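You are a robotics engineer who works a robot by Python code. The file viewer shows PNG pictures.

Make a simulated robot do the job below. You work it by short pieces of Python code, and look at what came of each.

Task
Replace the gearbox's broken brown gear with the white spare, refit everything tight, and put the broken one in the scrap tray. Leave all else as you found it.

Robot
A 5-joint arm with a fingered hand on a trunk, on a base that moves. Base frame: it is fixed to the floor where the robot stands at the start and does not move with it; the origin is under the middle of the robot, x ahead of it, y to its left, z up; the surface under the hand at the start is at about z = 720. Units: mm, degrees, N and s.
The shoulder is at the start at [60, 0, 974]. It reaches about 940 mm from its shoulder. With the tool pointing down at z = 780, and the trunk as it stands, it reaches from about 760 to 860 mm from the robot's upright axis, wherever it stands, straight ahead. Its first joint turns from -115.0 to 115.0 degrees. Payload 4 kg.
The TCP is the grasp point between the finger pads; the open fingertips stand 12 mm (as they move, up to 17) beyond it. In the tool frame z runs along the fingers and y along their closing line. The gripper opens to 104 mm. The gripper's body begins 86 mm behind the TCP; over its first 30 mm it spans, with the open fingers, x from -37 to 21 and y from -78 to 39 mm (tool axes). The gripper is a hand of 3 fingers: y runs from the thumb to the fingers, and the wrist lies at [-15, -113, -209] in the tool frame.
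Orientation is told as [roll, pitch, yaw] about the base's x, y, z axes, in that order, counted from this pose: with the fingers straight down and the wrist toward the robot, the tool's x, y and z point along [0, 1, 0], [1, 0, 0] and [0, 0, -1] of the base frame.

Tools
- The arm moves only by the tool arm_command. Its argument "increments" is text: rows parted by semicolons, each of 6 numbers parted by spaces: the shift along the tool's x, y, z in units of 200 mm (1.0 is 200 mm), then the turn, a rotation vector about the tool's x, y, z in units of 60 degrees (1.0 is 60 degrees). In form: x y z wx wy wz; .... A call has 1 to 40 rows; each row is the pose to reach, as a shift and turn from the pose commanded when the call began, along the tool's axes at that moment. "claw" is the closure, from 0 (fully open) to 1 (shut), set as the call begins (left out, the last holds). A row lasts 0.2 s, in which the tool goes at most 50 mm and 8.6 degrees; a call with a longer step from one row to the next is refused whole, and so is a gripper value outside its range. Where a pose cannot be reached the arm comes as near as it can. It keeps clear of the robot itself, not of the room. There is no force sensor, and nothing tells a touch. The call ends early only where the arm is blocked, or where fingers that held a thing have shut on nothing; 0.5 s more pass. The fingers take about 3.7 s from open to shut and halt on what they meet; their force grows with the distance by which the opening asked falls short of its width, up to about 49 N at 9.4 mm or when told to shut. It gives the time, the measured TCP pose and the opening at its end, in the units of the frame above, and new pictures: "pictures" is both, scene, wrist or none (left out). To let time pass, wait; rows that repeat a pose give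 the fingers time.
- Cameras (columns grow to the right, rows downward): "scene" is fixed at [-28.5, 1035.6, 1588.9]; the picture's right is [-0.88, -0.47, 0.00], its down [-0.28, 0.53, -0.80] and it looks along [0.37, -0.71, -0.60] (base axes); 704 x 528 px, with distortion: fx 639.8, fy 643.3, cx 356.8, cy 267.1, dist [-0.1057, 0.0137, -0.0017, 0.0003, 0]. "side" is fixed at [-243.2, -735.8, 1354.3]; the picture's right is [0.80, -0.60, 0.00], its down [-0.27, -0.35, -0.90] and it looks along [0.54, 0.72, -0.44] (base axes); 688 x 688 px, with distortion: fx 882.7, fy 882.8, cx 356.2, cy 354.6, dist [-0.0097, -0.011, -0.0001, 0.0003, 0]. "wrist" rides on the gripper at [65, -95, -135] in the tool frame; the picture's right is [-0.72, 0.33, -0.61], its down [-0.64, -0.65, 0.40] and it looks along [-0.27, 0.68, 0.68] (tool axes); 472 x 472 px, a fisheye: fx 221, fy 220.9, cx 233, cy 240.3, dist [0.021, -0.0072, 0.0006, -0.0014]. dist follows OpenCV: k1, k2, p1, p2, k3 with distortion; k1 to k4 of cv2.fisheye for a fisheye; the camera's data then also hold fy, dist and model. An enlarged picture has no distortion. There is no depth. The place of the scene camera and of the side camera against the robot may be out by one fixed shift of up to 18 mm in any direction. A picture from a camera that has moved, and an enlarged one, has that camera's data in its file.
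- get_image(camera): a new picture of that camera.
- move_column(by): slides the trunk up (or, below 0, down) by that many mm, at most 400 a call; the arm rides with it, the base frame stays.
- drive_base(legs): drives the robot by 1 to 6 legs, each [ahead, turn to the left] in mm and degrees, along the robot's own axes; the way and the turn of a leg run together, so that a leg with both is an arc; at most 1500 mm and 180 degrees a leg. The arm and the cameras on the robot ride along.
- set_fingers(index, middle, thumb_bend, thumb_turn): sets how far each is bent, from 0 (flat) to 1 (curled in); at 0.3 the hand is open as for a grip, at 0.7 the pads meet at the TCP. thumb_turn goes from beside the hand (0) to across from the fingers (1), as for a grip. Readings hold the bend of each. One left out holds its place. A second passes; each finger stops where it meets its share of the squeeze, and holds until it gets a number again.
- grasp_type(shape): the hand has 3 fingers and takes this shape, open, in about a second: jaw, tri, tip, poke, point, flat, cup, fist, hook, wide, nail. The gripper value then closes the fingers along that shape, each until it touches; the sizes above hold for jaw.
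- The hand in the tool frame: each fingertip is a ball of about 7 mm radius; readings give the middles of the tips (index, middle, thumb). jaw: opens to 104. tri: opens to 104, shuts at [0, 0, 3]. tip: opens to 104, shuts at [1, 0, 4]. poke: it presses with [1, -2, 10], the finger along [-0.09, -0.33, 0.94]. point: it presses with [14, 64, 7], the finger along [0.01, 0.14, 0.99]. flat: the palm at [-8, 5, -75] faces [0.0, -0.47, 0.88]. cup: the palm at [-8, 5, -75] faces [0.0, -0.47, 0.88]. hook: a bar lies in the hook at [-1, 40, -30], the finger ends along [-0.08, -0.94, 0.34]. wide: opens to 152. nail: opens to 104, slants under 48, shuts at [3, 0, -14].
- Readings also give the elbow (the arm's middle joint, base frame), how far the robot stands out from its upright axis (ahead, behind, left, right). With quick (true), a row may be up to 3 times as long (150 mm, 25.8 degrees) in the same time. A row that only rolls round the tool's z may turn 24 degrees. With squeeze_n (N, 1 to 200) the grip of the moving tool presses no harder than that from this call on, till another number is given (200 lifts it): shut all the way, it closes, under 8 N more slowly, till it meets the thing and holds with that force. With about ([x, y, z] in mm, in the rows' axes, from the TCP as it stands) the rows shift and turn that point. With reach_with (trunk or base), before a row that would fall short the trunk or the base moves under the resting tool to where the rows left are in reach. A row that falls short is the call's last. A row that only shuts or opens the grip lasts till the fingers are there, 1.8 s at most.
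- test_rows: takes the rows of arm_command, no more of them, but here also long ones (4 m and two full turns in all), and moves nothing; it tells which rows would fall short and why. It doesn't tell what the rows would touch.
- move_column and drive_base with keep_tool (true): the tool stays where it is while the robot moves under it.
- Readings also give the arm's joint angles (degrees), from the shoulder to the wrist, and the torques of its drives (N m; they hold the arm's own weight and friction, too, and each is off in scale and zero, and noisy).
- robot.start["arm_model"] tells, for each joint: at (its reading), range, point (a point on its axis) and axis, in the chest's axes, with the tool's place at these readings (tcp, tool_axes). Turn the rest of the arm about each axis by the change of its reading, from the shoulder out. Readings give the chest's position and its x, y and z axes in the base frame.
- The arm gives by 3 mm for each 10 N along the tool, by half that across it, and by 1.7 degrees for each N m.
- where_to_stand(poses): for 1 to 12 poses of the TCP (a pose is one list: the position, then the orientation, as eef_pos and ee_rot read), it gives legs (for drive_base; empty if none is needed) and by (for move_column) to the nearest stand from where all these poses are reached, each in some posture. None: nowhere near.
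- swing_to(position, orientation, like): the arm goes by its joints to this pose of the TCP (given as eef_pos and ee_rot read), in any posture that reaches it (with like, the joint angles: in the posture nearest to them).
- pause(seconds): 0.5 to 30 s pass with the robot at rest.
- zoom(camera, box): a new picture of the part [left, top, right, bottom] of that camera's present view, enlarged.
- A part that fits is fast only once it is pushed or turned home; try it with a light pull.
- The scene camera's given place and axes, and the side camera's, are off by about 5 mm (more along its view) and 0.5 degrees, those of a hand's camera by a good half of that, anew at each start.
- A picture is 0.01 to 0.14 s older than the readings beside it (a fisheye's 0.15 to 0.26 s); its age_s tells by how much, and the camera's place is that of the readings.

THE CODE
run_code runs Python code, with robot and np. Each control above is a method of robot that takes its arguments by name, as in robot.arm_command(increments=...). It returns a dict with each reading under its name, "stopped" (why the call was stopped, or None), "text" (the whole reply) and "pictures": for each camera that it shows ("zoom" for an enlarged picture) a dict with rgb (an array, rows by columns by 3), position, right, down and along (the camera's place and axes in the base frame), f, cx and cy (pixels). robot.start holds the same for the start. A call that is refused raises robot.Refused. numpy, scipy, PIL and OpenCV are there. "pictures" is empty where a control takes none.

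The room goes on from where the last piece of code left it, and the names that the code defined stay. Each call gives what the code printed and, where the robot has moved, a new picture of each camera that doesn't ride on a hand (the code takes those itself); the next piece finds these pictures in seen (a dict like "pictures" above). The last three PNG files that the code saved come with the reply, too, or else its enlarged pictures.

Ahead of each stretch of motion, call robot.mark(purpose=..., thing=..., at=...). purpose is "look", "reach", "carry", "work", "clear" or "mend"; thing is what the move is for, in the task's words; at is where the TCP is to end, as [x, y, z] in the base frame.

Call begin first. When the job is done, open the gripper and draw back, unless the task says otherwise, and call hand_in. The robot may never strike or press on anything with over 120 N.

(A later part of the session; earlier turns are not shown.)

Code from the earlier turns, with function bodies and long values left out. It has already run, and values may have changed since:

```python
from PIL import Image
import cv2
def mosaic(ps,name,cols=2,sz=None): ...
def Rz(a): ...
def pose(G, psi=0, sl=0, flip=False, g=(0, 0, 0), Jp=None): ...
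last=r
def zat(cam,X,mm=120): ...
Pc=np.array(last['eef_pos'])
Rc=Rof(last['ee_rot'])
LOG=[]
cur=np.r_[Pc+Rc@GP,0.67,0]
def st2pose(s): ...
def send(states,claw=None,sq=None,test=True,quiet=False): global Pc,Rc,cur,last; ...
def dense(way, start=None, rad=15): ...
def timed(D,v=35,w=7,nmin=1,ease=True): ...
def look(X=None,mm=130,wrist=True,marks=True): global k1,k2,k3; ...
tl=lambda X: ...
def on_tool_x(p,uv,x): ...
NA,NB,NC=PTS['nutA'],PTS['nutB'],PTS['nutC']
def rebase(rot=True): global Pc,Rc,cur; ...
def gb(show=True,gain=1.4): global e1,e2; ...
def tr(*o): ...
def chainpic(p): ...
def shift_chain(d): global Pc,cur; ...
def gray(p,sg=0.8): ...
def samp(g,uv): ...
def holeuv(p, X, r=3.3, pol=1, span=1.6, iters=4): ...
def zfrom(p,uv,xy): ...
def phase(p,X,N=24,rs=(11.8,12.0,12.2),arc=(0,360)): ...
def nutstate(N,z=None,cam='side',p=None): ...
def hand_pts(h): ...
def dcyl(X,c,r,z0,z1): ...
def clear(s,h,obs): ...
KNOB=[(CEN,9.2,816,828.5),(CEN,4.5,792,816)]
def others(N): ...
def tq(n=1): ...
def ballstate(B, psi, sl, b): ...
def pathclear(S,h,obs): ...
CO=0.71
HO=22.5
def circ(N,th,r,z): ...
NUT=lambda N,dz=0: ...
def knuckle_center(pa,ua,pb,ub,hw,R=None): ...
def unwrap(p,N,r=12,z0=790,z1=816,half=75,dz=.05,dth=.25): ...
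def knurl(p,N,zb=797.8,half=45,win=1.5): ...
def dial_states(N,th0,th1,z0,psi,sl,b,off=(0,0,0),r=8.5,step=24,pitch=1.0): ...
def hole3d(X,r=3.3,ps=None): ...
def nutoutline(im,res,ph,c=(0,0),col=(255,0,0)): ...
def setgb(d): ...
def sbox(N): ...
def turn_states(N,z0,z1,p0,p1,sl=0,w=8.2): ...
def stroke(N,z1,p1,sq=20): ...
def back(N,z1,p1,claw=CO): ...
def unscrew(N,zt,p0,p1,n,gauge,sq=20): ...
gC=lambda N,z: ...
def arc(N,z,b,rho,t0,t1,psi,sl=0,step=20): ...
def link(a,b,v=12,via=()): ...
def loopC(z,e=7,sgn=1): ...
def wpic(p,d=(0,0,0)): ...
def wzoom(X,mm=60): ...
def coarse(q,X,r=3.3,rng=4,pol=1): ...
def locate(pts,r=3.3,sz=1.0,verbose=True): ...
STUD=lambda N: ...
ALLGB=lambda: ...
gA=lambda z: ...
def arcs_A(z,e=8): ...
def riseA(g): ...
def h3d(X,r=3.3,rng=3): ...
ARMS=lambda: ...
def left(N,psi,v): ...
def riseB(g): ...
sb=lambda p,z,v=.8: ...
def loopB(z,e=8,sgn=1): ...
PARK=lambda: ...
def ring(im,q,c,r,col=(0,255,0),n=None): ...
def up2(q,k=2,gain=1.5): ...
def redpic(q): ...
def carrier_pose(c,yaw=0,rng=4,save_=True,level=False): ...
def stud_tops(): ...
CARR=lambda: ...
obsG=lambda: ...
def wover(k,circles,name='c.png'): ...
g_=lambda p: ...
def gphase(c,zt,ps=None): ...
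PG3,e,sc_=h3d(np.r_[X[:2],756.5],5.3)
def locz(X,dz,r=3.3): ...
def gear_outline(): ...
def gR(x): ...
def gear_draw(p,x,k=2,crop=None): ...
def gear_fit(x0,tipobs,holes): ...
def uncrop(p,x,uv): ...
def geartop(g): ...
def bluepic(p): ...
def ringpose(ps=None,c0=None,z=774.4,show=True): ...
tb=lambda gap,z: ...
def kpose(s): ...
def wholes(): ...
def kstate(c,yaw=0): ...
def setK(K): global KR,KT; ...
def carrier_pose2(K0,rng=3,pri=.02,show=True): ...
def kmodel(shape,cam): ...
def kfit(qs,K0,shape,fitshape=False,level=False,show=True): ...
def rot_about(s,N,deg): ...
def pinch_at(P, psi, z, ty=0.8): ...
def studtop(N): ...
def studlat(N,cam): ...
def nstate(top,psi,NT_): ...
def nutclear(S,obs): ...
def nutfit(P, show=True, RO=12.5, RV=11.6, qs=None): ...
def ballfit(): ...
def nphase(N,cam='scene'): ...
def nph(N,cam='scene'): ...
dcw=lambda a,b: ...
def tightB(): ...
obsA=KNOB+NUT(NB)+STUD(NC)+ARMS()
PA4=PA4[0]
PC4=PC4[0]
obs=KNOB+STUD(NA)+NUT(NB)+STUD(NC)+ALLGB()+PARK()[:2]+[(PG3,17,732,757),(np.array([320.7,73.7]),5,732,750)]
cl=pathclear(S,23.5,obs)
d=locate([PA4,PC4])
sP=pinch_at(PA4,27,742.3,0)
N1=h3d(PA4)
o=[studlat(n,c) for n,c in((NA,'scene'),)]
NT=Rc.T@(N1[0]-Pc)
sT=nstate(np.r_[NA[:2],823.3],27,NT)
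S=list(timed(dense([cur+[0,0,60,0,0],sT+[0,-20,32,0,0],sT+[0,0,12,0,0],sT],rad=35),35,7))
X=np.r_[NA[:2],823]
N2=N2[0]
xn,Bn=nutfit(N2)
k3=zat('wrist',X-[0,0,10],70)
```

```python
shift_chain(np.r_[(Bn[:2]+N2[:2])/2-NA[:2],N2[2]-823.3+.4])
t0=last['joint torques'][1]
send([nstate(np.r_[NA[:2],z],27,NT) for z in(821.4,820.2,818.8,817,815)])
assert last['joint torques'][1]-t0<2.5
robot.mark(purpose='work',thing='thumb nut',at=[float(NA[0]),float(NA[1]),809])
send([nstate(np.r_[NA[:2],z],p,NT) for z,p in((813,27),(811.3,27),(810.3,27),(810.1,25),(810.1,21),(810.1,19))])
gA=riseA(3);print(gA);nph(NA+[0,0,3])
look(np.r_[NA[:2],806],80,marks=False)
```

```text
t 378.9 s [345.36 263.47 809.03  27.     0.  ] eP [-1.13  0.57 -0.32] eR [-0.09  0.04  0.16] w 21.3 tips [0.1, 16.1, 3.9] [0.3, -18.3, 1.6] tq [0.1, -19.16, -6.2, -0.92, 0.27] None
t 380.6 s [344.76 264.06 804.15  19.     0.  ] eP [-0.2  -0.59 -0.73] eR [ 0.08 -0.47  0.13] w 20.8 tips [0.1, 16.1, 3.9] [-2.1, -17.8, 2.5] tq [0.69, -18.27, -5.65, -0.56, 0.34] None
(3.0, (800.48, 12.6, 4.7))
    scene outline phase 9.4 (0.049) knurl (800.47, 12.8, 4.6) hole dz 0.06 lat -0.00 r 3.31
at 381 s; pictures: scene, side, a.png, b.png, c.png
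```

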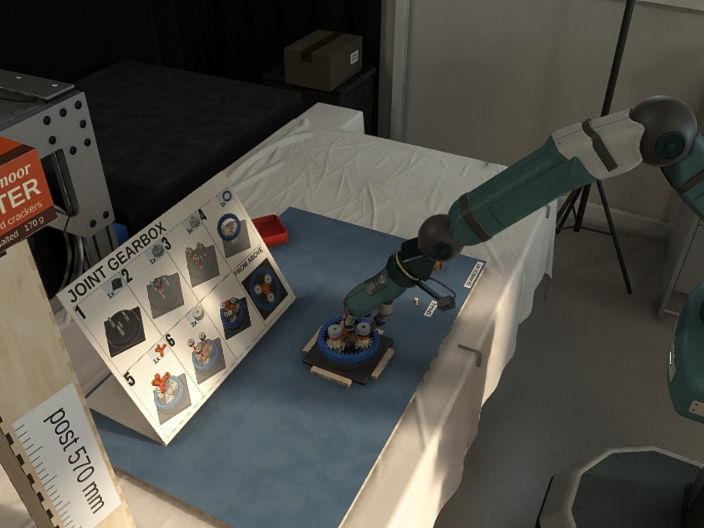

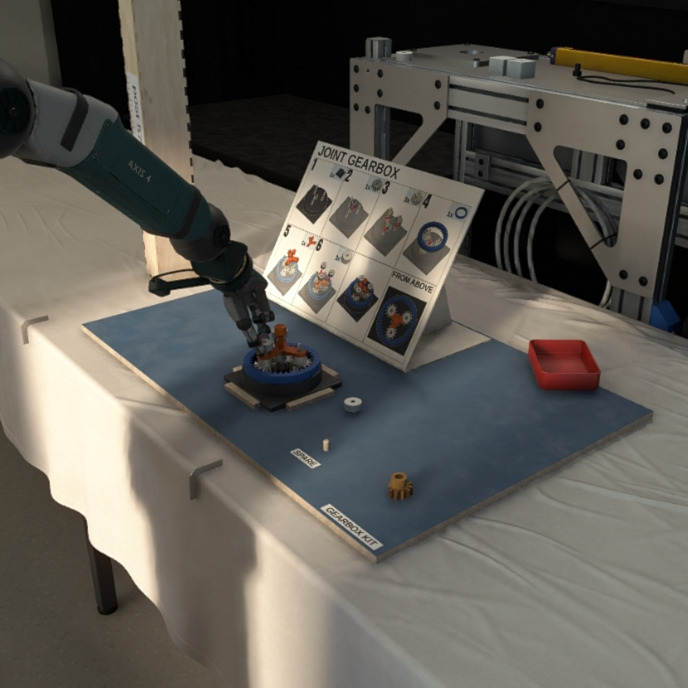

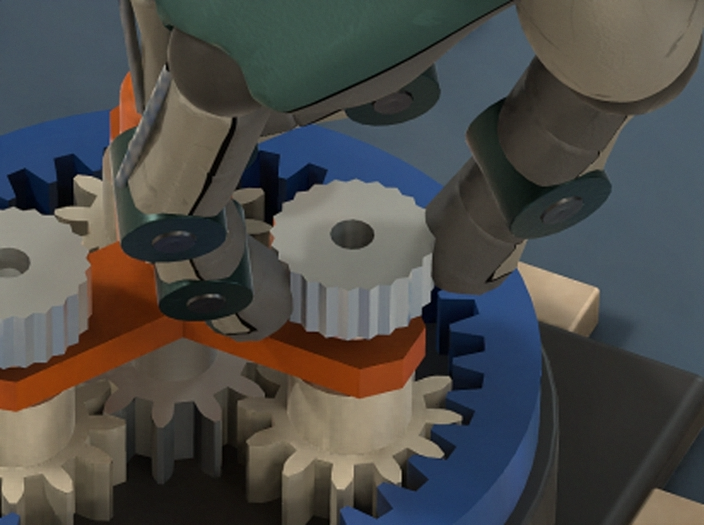

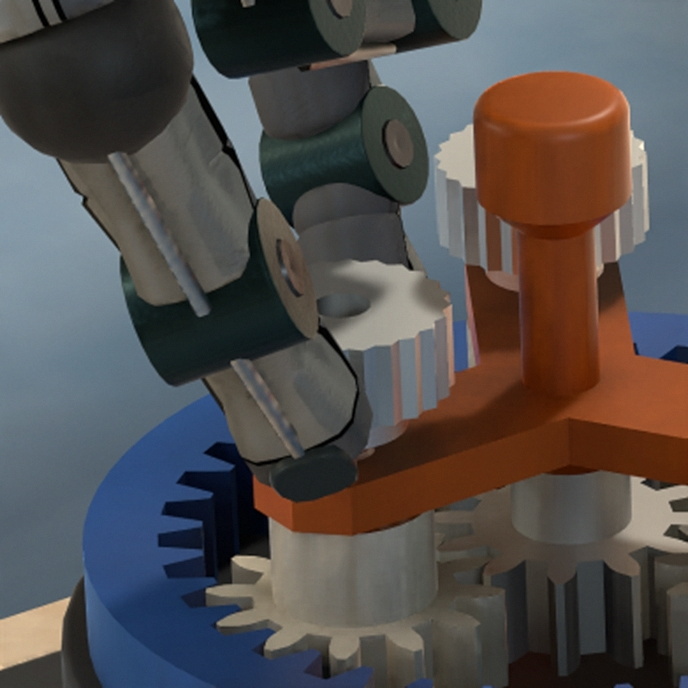

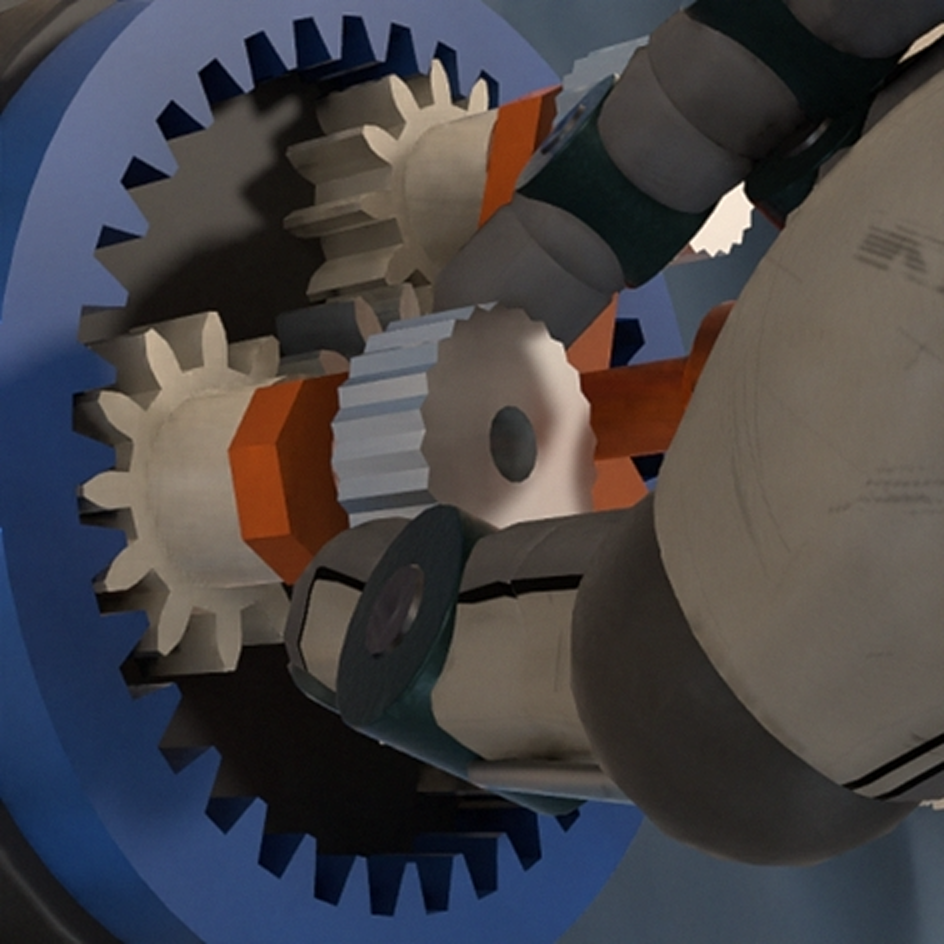

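```python
print('earlier eP on A',np.mean([np.array(l['r']['eef_pos'])-l['P'] for l in LOG if 138<l['r']['clock']<180],0))
print(locz(NA+[0,0,3.03],0),locz(NA+[0,0,3.03],-.5))
def loopA(z,e=8):
    c,La,Lb=arcs_A(z,e);return ([c]+La+Lb)[::-1][1:]
g=3.0;L=loopA(802.4+g-.2)
pre=[cur.copy()]+list(timed(dense([L[-1]]),6,7.5,ease=False))
print(pathclear(pre,HO,obsA),pathclear(pre,HO,NUT(NA,g)))
robot.mark(purpose='work',thing='thumb nut',at=[float(v) for v in st2pose(L[-1])[0]])
send(pre+L,claw=CO)
g,k=riseA(2.5);print(g,k)
look(np.r_[NA[:2],806],100,marks=False)
```

```text
earlier eP on A [-0.03 -0.26  0.48]
wrist offset [-0.62  0.18  0.  ] r 3.32 sc 0.29
wrist offset [ 0.01  0.14 -0.5 ] r 3.30 sc 0.29
[-0.62  0.18  0.  ] [ 0.01  0.14 -0.5 ]
[5.8 6.2 6.6 7.  7.3] [2.8 2.7 2.6 2.8 3.2]
t 387.7 s [349.31 261.66 805.2   35.     0.  ] eP [ 0.79 -1.37  0.83] eR [-0.34  0.01  0.19] w 28.5 tips [1.5, 17.3, 3.2] [0.0, -23.0, 2.1] tq [-0.36, -18.86, -4.3, -0.5, 0.38] None
2.439999999999941 (799.92, 9.2, 4.1)
at 388 s; pictures: scene, side, a.png, b.png, c.png
```

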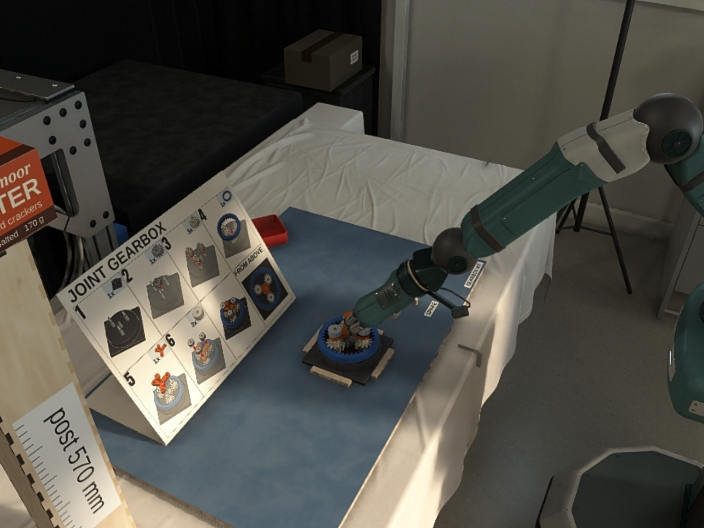

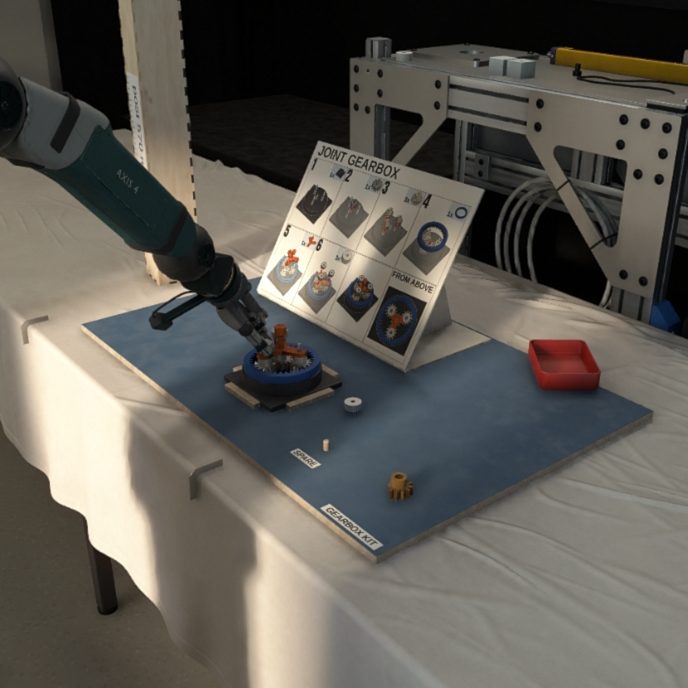

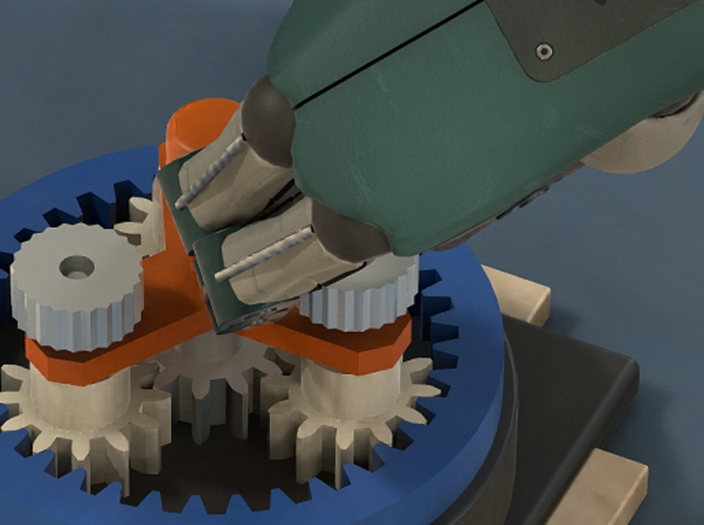

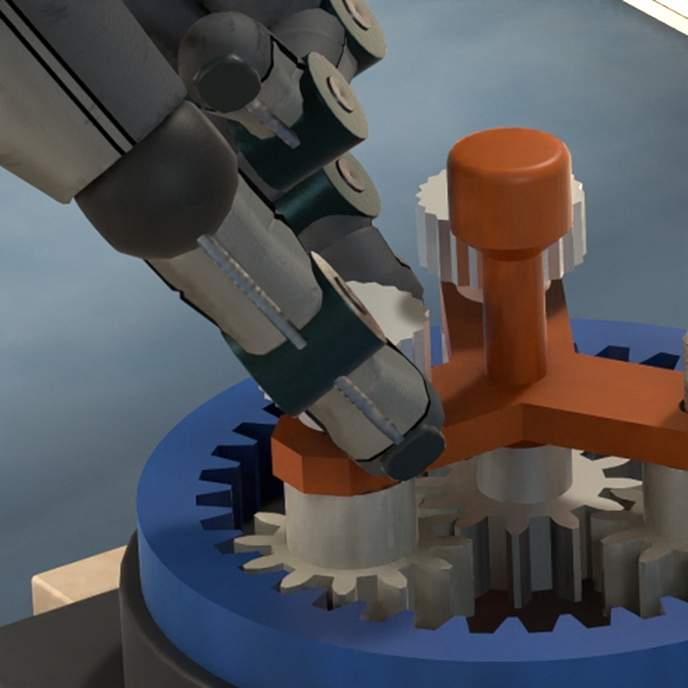

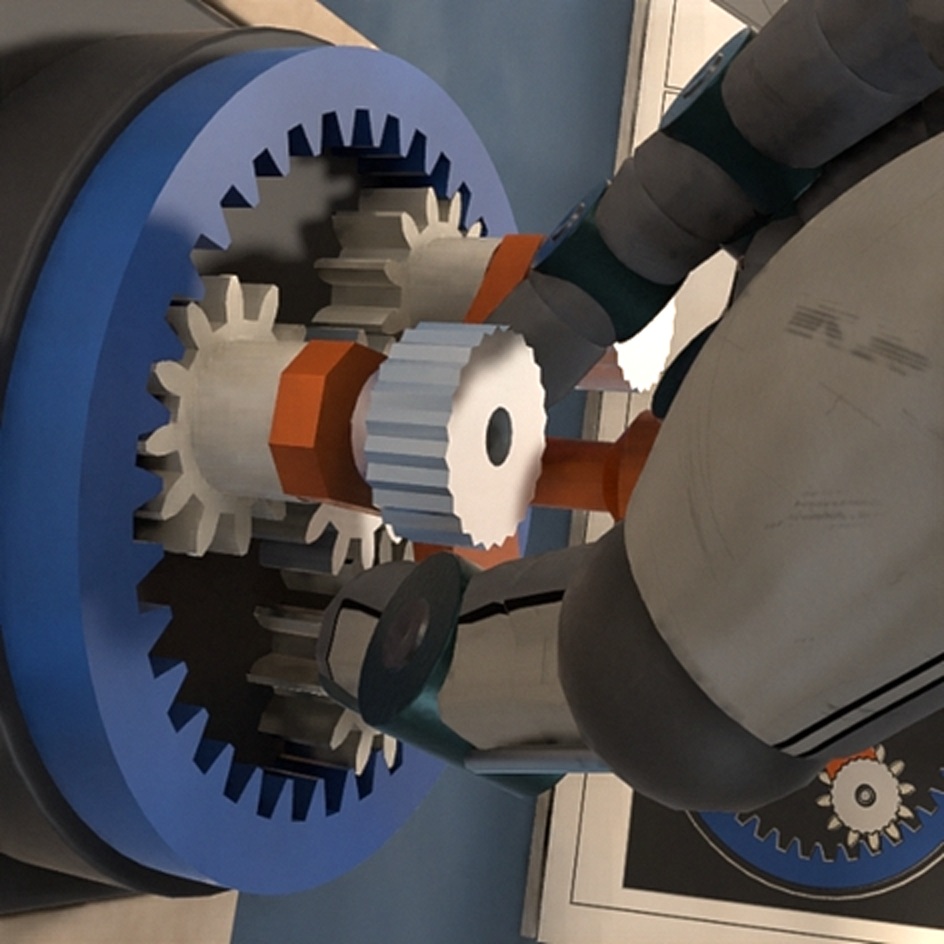

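```python
for i in range(4):
    send(loopA(802.4+g-.2))
    g1,k=riseA(g-.5);dg=g-g1;g=g1;print('g %.2f'%g,k)
    if dg<.3 or g<.35: break
look(np.r_[NA[:2],806],100,marks=False);nph(NB)
```

```text
t 393.2 s [349.31 261.66 804.64  35.     0.  ] eP [ 0.59 -1.27  0.99] eR [ 0.01 -0.19 -0.01] w 27.0 tips [0.4, 17.5, 3.5] [0.0, -23.0, 2.1] tq [-0.35, -18.84, -4.79, -0.6, 0.32] None
g 1.86 (799.34, 9.9, 4.0)
t 398.7 s [349.31 261.66 804.06  35.     0.  ] eP [ 1.99 -1.27 -0.93] eR [-0.01 -0.41 -0.01] w 29.8 tips [0.4, 17.5, 3.5] [0.0, -23.0, 2.1] tq [-0.85, -19.25, -4.87, -0.63, 0.38] None
g 1.30 (798.78, 8.8, 4.1)
t 404.2 s [349.31 261.66 803.5   35.     0.  ] eP [ 0.49  0.03 -0.77] eR [-0.09 -0.36 -0.01] w 28.7 tips [0.4, 17.5, 3.5] [0.0, -23.0, 2.1] tq [-0.28, -18.17, -4.95, -0.47, 0.37] None
g 0.76 (798.24, 9.1, 4.2)
t 409.7 s [349.31 261.66 802.96  35.     0.  ] eP [ 0.39 -0.17 -0.73] eR [-0.12  0.    0.19] w 30.1 tips [0.4, 17.5, 3.5] [0.0, -23.0, 2.1] tq [-0.79, -18.4, -4.63, -0.52, 0.37] None
g 0.21 (797.69, 8.1, 4.4)
    scene outline phase 10.7 (0.046) knurl (797.49, 7.3, 3.2) hole dz 0.05 lat -0.23 r 3.30
at 410 s; pictures: scene, side, a.png, b.png, c.png
```

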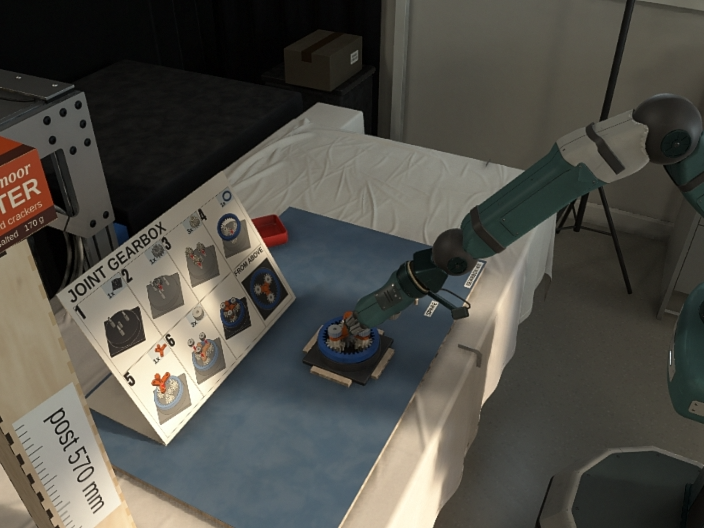

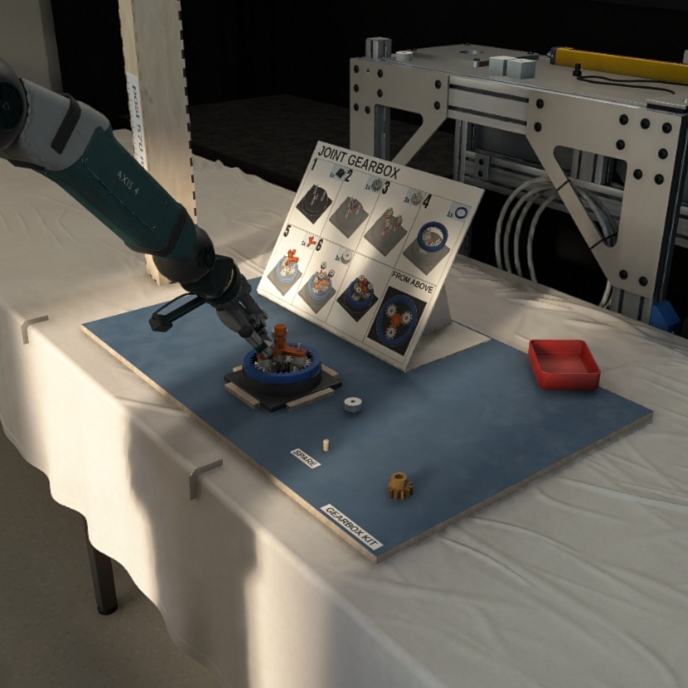

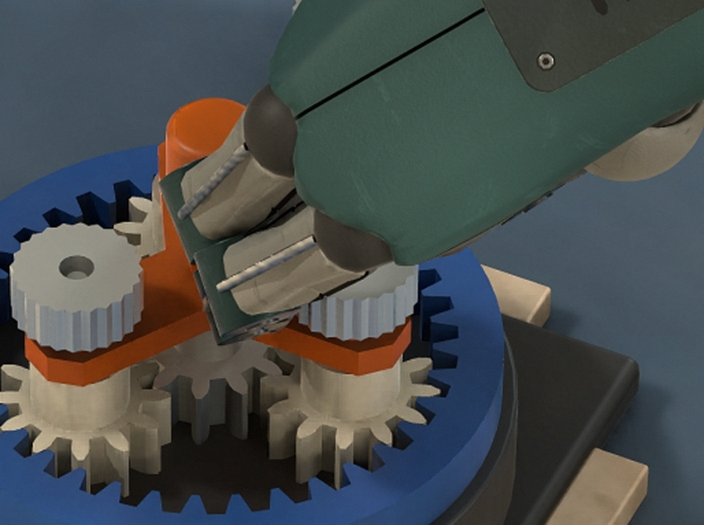

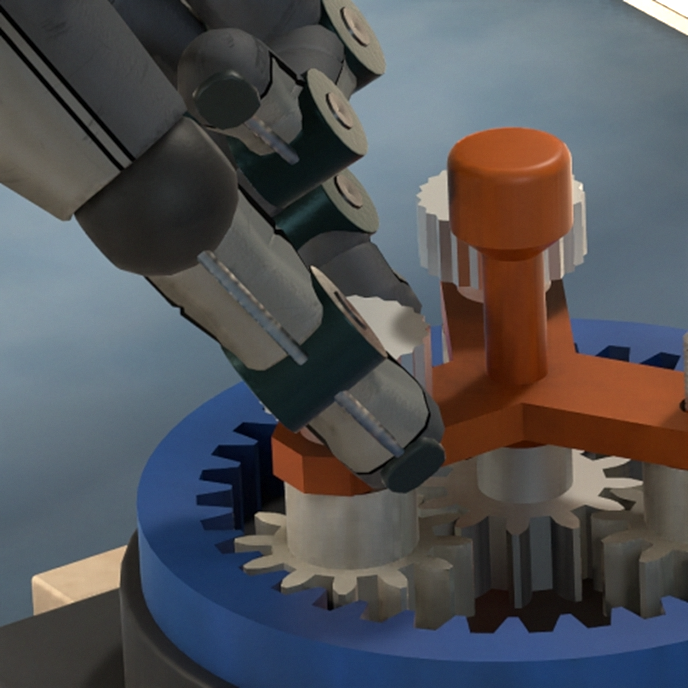

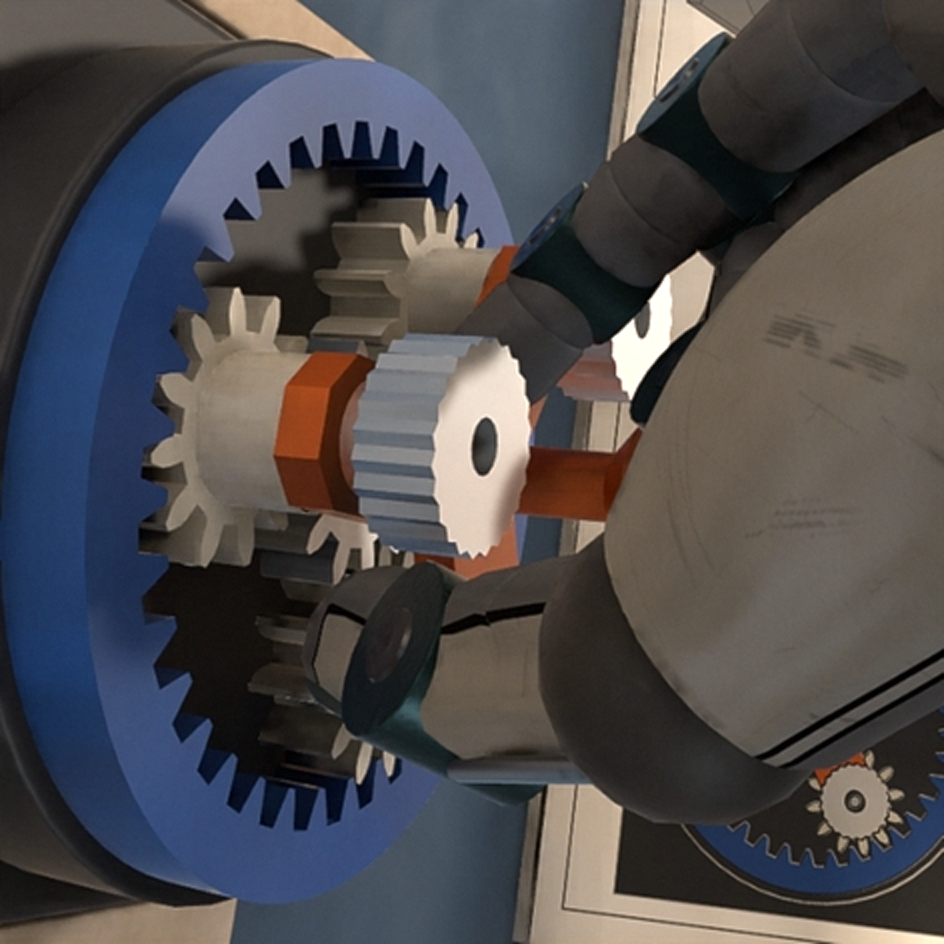

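```python
L=loopA(802.6)[:11]
sa=lambda p,z,v=0:np.r_[left(NA,p,v),z,p,0]
S=L+list(timed(dense([[335.5,271.5,802.3,38,0],sa(42,801.9)],start=L[-1],rad=4),8,4,ease=False))
print(pathclear(S,HO,obsA),pathclear(S,HO,NUT(NA)))
assert pathclear(S[10:],HO,NUT(NA)).min()>.5
send(S+[S[-1]])
print(riseA(0));print(locz(NA,0),locz(NA,-.5))
look(np.r_[NA[:2],803],90,marks=False);wover(k3,[(NA,3.3),(NA,12.5),(NB,3.3),(NB,12.5)]);
```

```text
[6.4 3.9 2.3 2.3 2.3 2.2 2.2 2.2 2.2 7.3 9.8 8.8 8.9 8.2 7.1] [-0.8 -4.6 -8.3 -8.5 -8.7 -8.9 -9.  -9.1 -9.2  0.8  3.9  2.7  2.7  2.   2.7]
t 413.2 s [345.41 263.91 801.9   42.     0.  ] eP [-1.01 -1.04  0.49] eR [-0.01 -0.3  -0.01] w 30.9 tips [-0.3, 22.3, 3.8] [0.0, -23.0, 2.1] tq [-0.23, -17.89, -5.31, -0.88, 0.32] None
(-0.57000000000005, (796.91, 12.0, 0.4))
wrist offset [-3.96 -1.55  0.  ] r 3.42 sc 0.30
wrist offset [-2.28 -1.18 -0.5 ] r 3.39 sc 0.30
[-3.96 -1.55  0.  ] [-2.28 -1.18 -0.5 ]
at 413 s; pictures: scene, side, a.png, b.png, c.png
```

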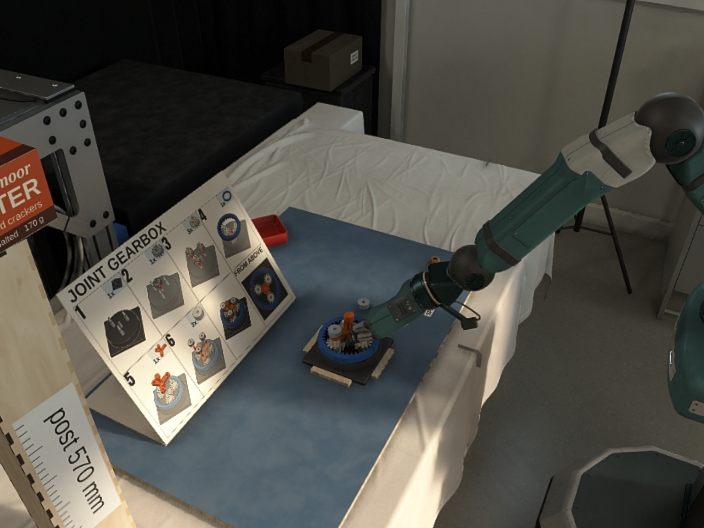

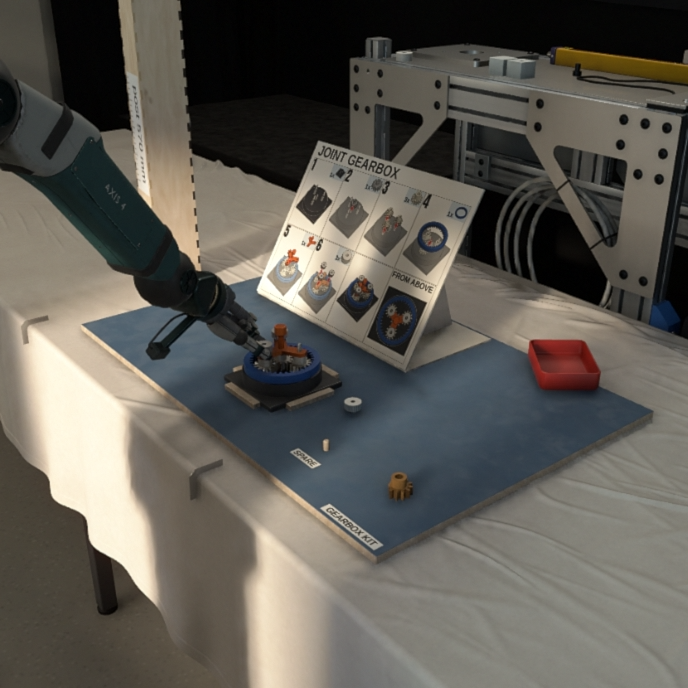

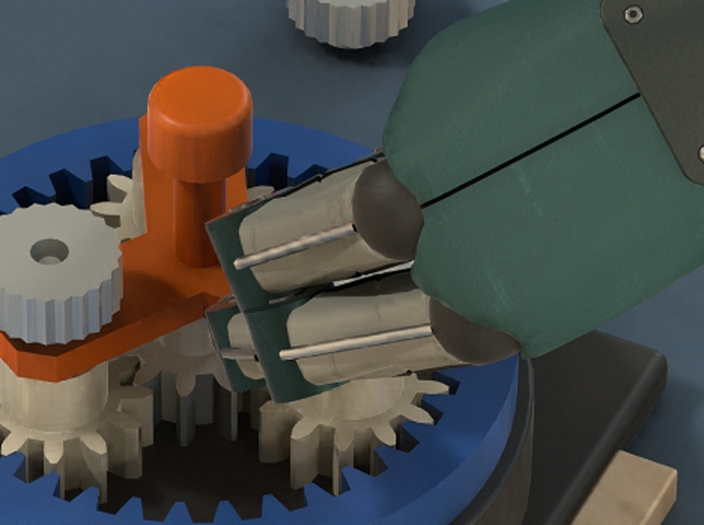

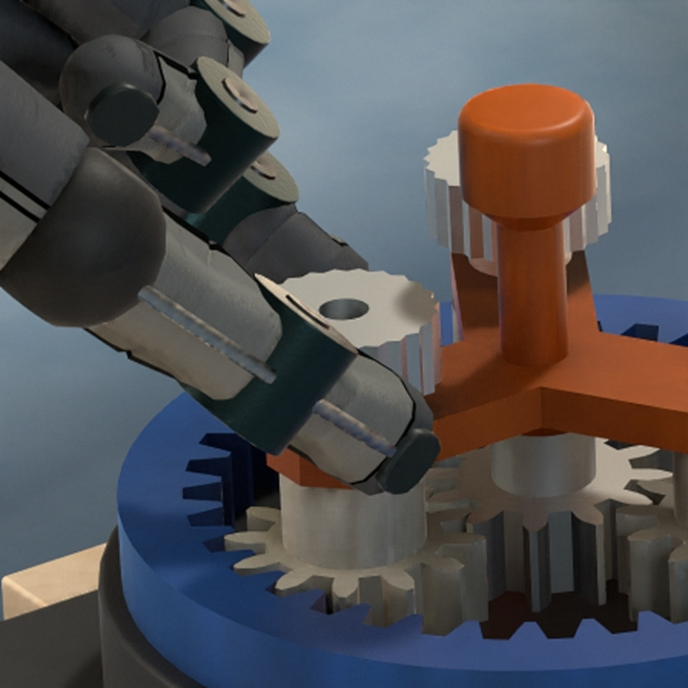

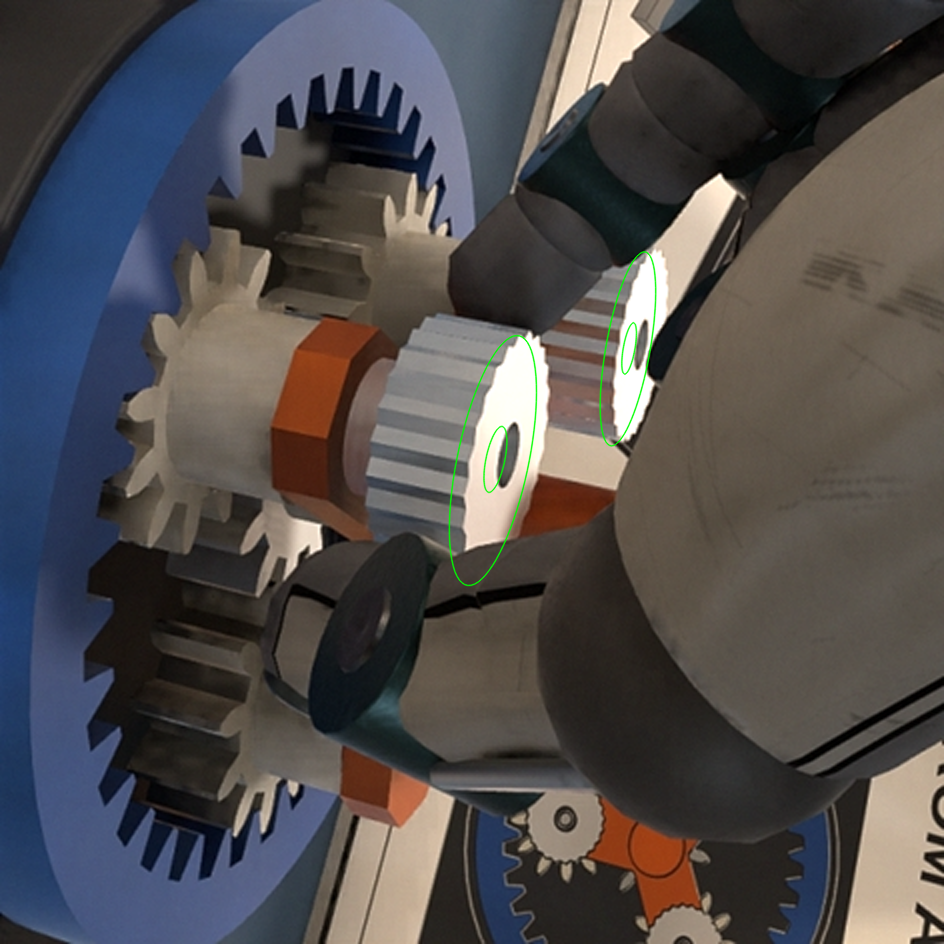

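```python
shift_chain([-.3,-.4,-.6])
a,qa=nph(NA,'side')
s=sa(42,801.7)
send([s,s]+[sa(p,801.7) for p in(40.5,38,35.5)],claw=1,sq=26)
b,qb=nph(NA,'side')
send([sa(p,801.7) for p in(33,30,27.5)])
c,qc=nph(NA,'side');c2,qd=nph(NA,'scene')
print(dcw(a,b),dcw(b,c))
mosaic([qa,qb,qc,qd],'a.png')
```

```text
side outline phase 3.7 (0.021) knurl (798.24, 3.9, 0.3) hole dz 0.05 lat 0.11 r 3.31
t 415.3 s [345.41 263.91 801.7   35.5    0.  ] eP [-0.07  1.59  0.35] eR [-0.22  0.02  0.43] w 18.7 tips [-0.5, 13.4, 3.0] [0.7, -17.7, 1.9] tq [1.61, -20.31, -7.43, -1.75, 0.26] None
    side outline phase 2.6 (0.017) knurl (797.57, 10.7, 1.4) hole dz -0.01 lat 0.15 r 3.29
t 416.4 s [345.41 263.91 801.7   27.5    0.  ] eP [-0.24  2.02  0.13] eR [-0.33 -0.26  0.58] w 18.5 tips [-0.5, 13.4, 3.0] [0.2, -18.0, 2.4] tq [2.44, -20.94, -7.1, -1.47, 0.2] None
    side outline phase 12.4 (0.017) knurl (797.63, 13.5, 1.0) hole dz -0.03 lat 0.14 r 3.31
    scene outline phase 12.9 (0.016) knurl (797.54, 0.8, 6.5) hole dz -0.01 lat -0.12 r 3.31
1.182556801457988 5.172596819626529
at 416 s; pictures: scene, side, a.png
```

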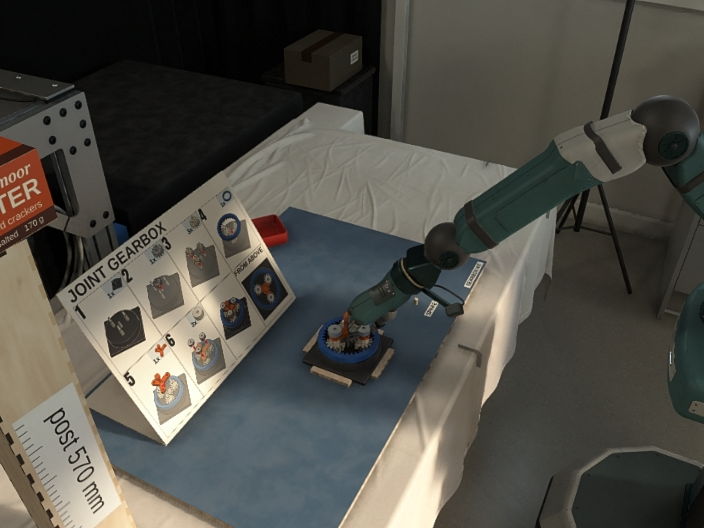

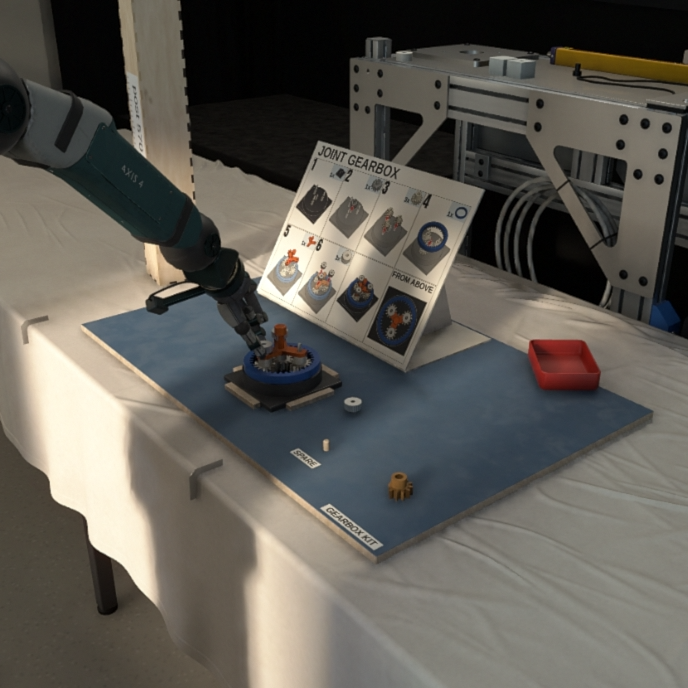

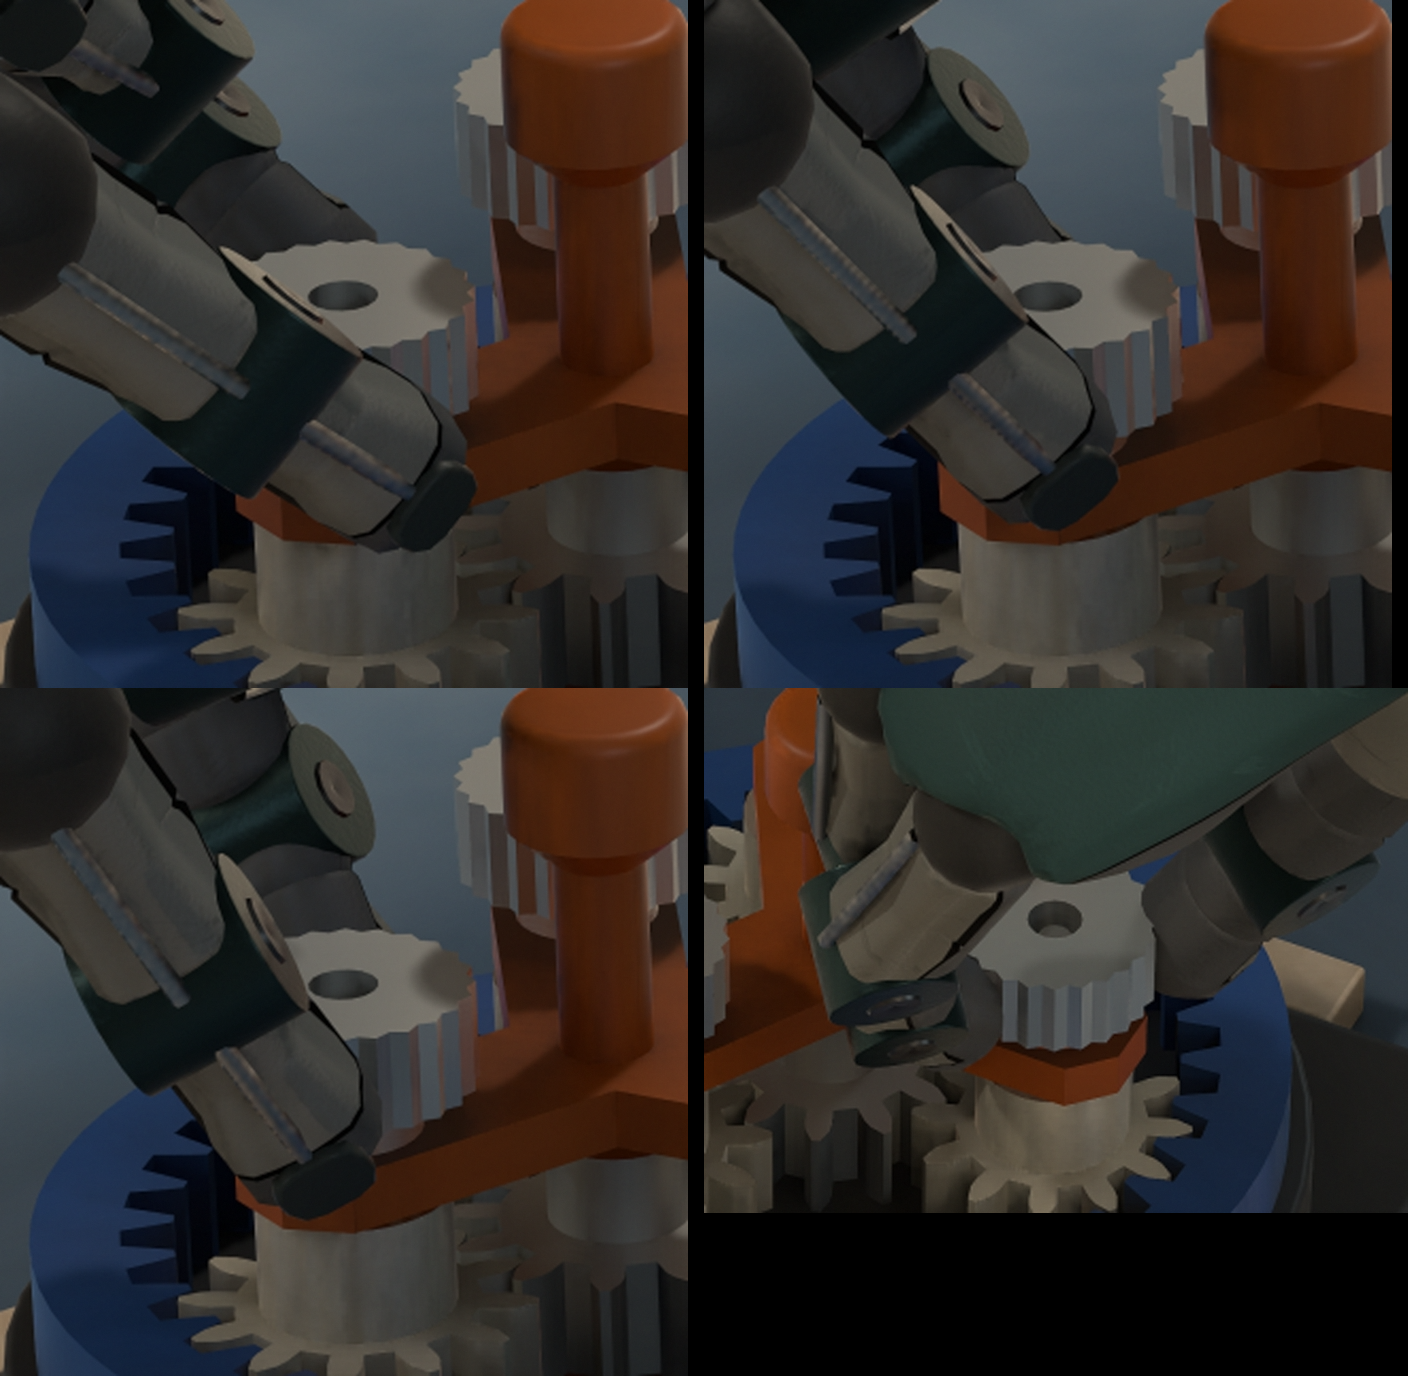

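```python
def pyaw(N,p):
    R=pose(N,p)[1];return np.degrees(np.arctan2(R[1,1],R[0,1]))
print([(p,round(pyaw(NA,p),1)) for p in(42,35.5,27.5,21,15)])
send([sa(p,801.7) for p in(25,23,21)])
d1,qa=nph(NA,'scene')
send([sa(p,801.7) for p in(19,17,15)])
d2,qb=nph(NA,'scene')
print(dcw(c2,d1),dcw(d1,d2));mosaic([qa,qb],'a.png')
```

```text
[(42, np.float64(67.4)), (35.5, np.float64(60.4)), (27.5, np.float64(51.8)), (21, np.float64(44.8)), (15, np.float64(38.3))]
t 417.4 s [345.41 263.91 801.7   21.     0.  ] eP [-1.14  2.21 -0.84] eR [-0.13 -0.27  0.4 ] w 18.0 tips [-0.5, 13.4, 3.0] [0.2, -18.0, 2.4] tq [3.33, -21.12, -6.8, -1.22, 0.29] None
    scene outline phase 8.1 (0.051) knurl (797.57, 11.7, 5.7) hole dz -0.01 lat -0.13 r 3.31
t 418.5 s [345.41 263.91 801.7   15.     0.  ] eP [-1.35  2.65 -0.86] eR [-0.07 -0.31  0.57] w 18.2 tips [-0.5, 13.4, 3.0] [-1.6, -18.1, 2.6] tq [3.72, -21.66, -7.11, -1.12, 0.22] None
    scene outline phase 4.0 (0.049) knurl (797.6, 7.9, 5.5) hole dz -0.01 lat -0.13 r 3.31
4.771449767944473 4.126495633735429
at 418 s; pictures: scene, side, a.png
```

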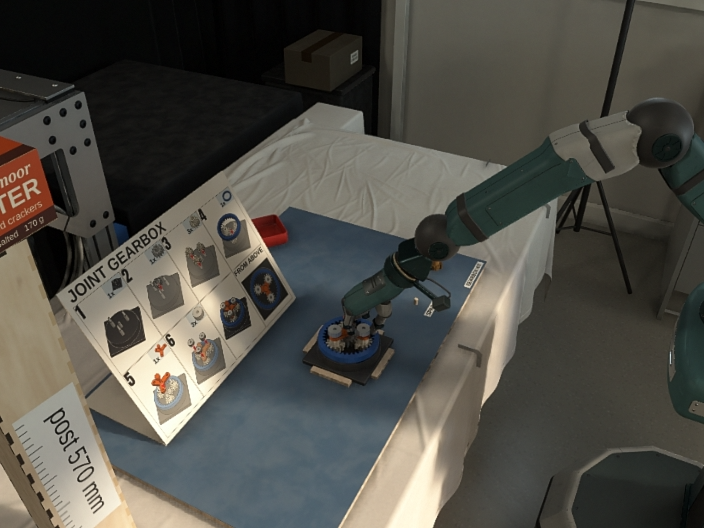

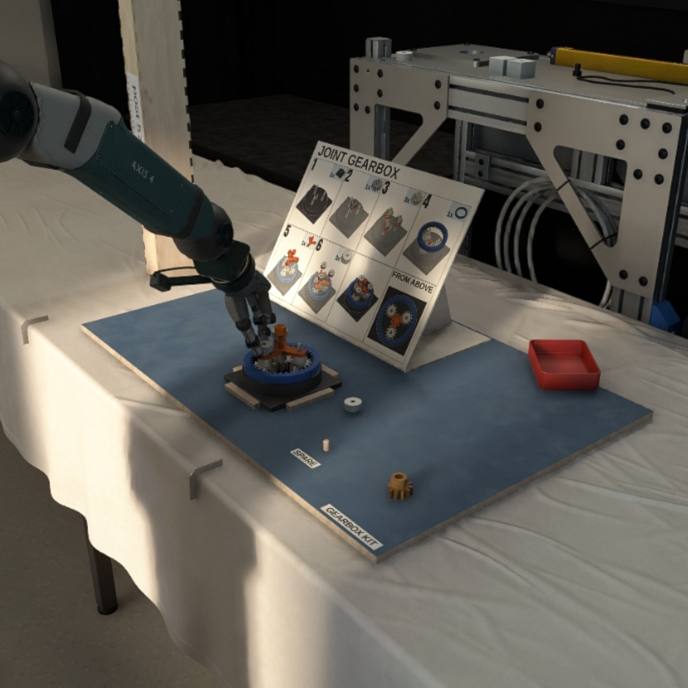

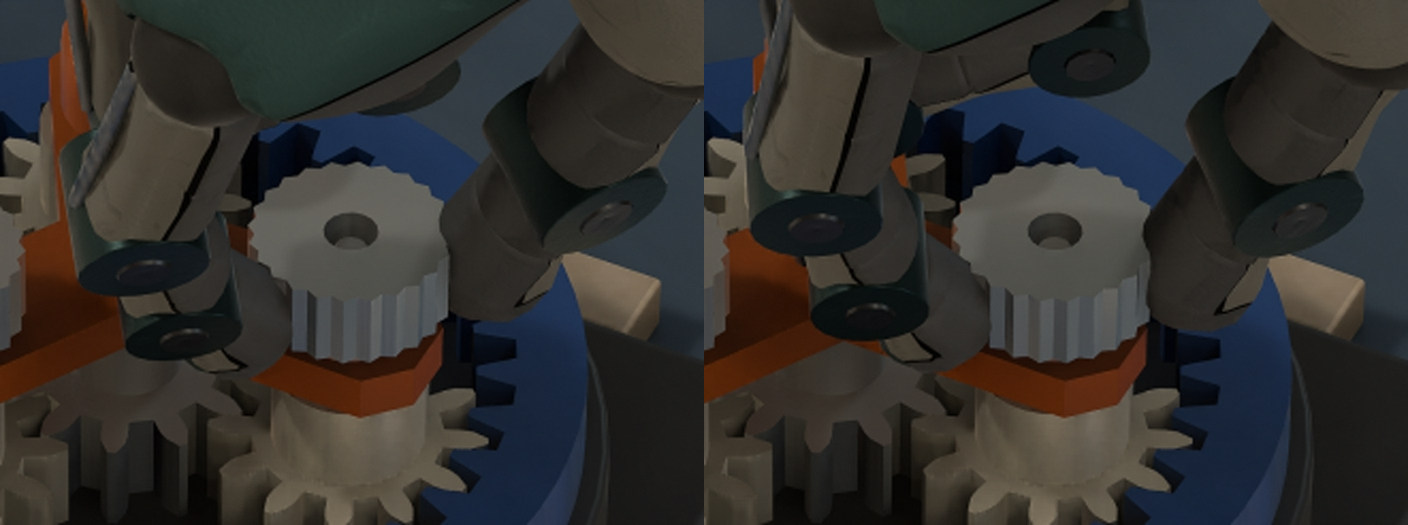

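```python
def tightA(p0=40,v=-.5):
    send([cur.copy()]+list(timed(np.linspace(cur,sa(p0,801.7,v),40),30,8.2)),claw=CO);a,qa=nph(NA,'side')
    send([cur.copy()]+list(timed(np.linspace(cur,sa(21,801.7,v),40),30,6)),claw=1,sq=26);b,qb=nph(NA)
    send([sa(p,801.7,v) for p in(19,17,15)]);c,qc=nph(NA)
    print('turned %.1f (mod 15) + %.1f'%(dcw(a,b),dcw(b,c)));mosaic([qb,qc],'a.png');return dcw(a,b),dcw(b,c)
t1,t2=tightA()
```

```text
t 421.4 s [345.86 263.7  801.7   40.     0.  ] eP [-0.75  0.84 -0.17] eR [ 0.01  0.01 -0.01] w 32.6 tips [-0.2, 22.1, 4.6] [0.2, -23.0, 2.9] tq [0.25, -18.21, -5.74, -1.02, 0.31] None
    side outline phase 4.6 (0.018) knurl (796.58, 13.5, 0.2) hole dz 0.07 lat 0.28 r 3.19
t 424.3 s [345.76 263.56 801.7   21.     0.  ] eP [-0.39  1.07 -0.94] eR [-0.06 -0.2   0.24] w 17.5 tips [1.4, 14.3, 3.4] [-3.3, -18.5, 2.2] tq [-1.16, -19.7, -5.75, -0.6, 0.44] None
    scene outline phase 13.2 (0.047) knurl (797.57, 1.8, 5.6) hole dz -0.04 lat -0.13 r 3.31
t 425.3 s [345.72 263.52 801.7   15.     0.  ] eP [0.24 8.54 1.24] eR [-0.01 -0.39  0.52] w 13.5 tips [1.1, 7.7, 1.9] [10.6, 5.8, -5.1] tq [10.35, -20.46, -2.53, 1.06, -0.14] None
    scene outline phase 14.4 (0.003) knurl (797.1, 7.4, 0.6) hole dz 0.20 lat -0.50 r 3.16
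turned 6.4 (mod 15) + -1.2
at 425 s; pictures: scene, side, a.png
```

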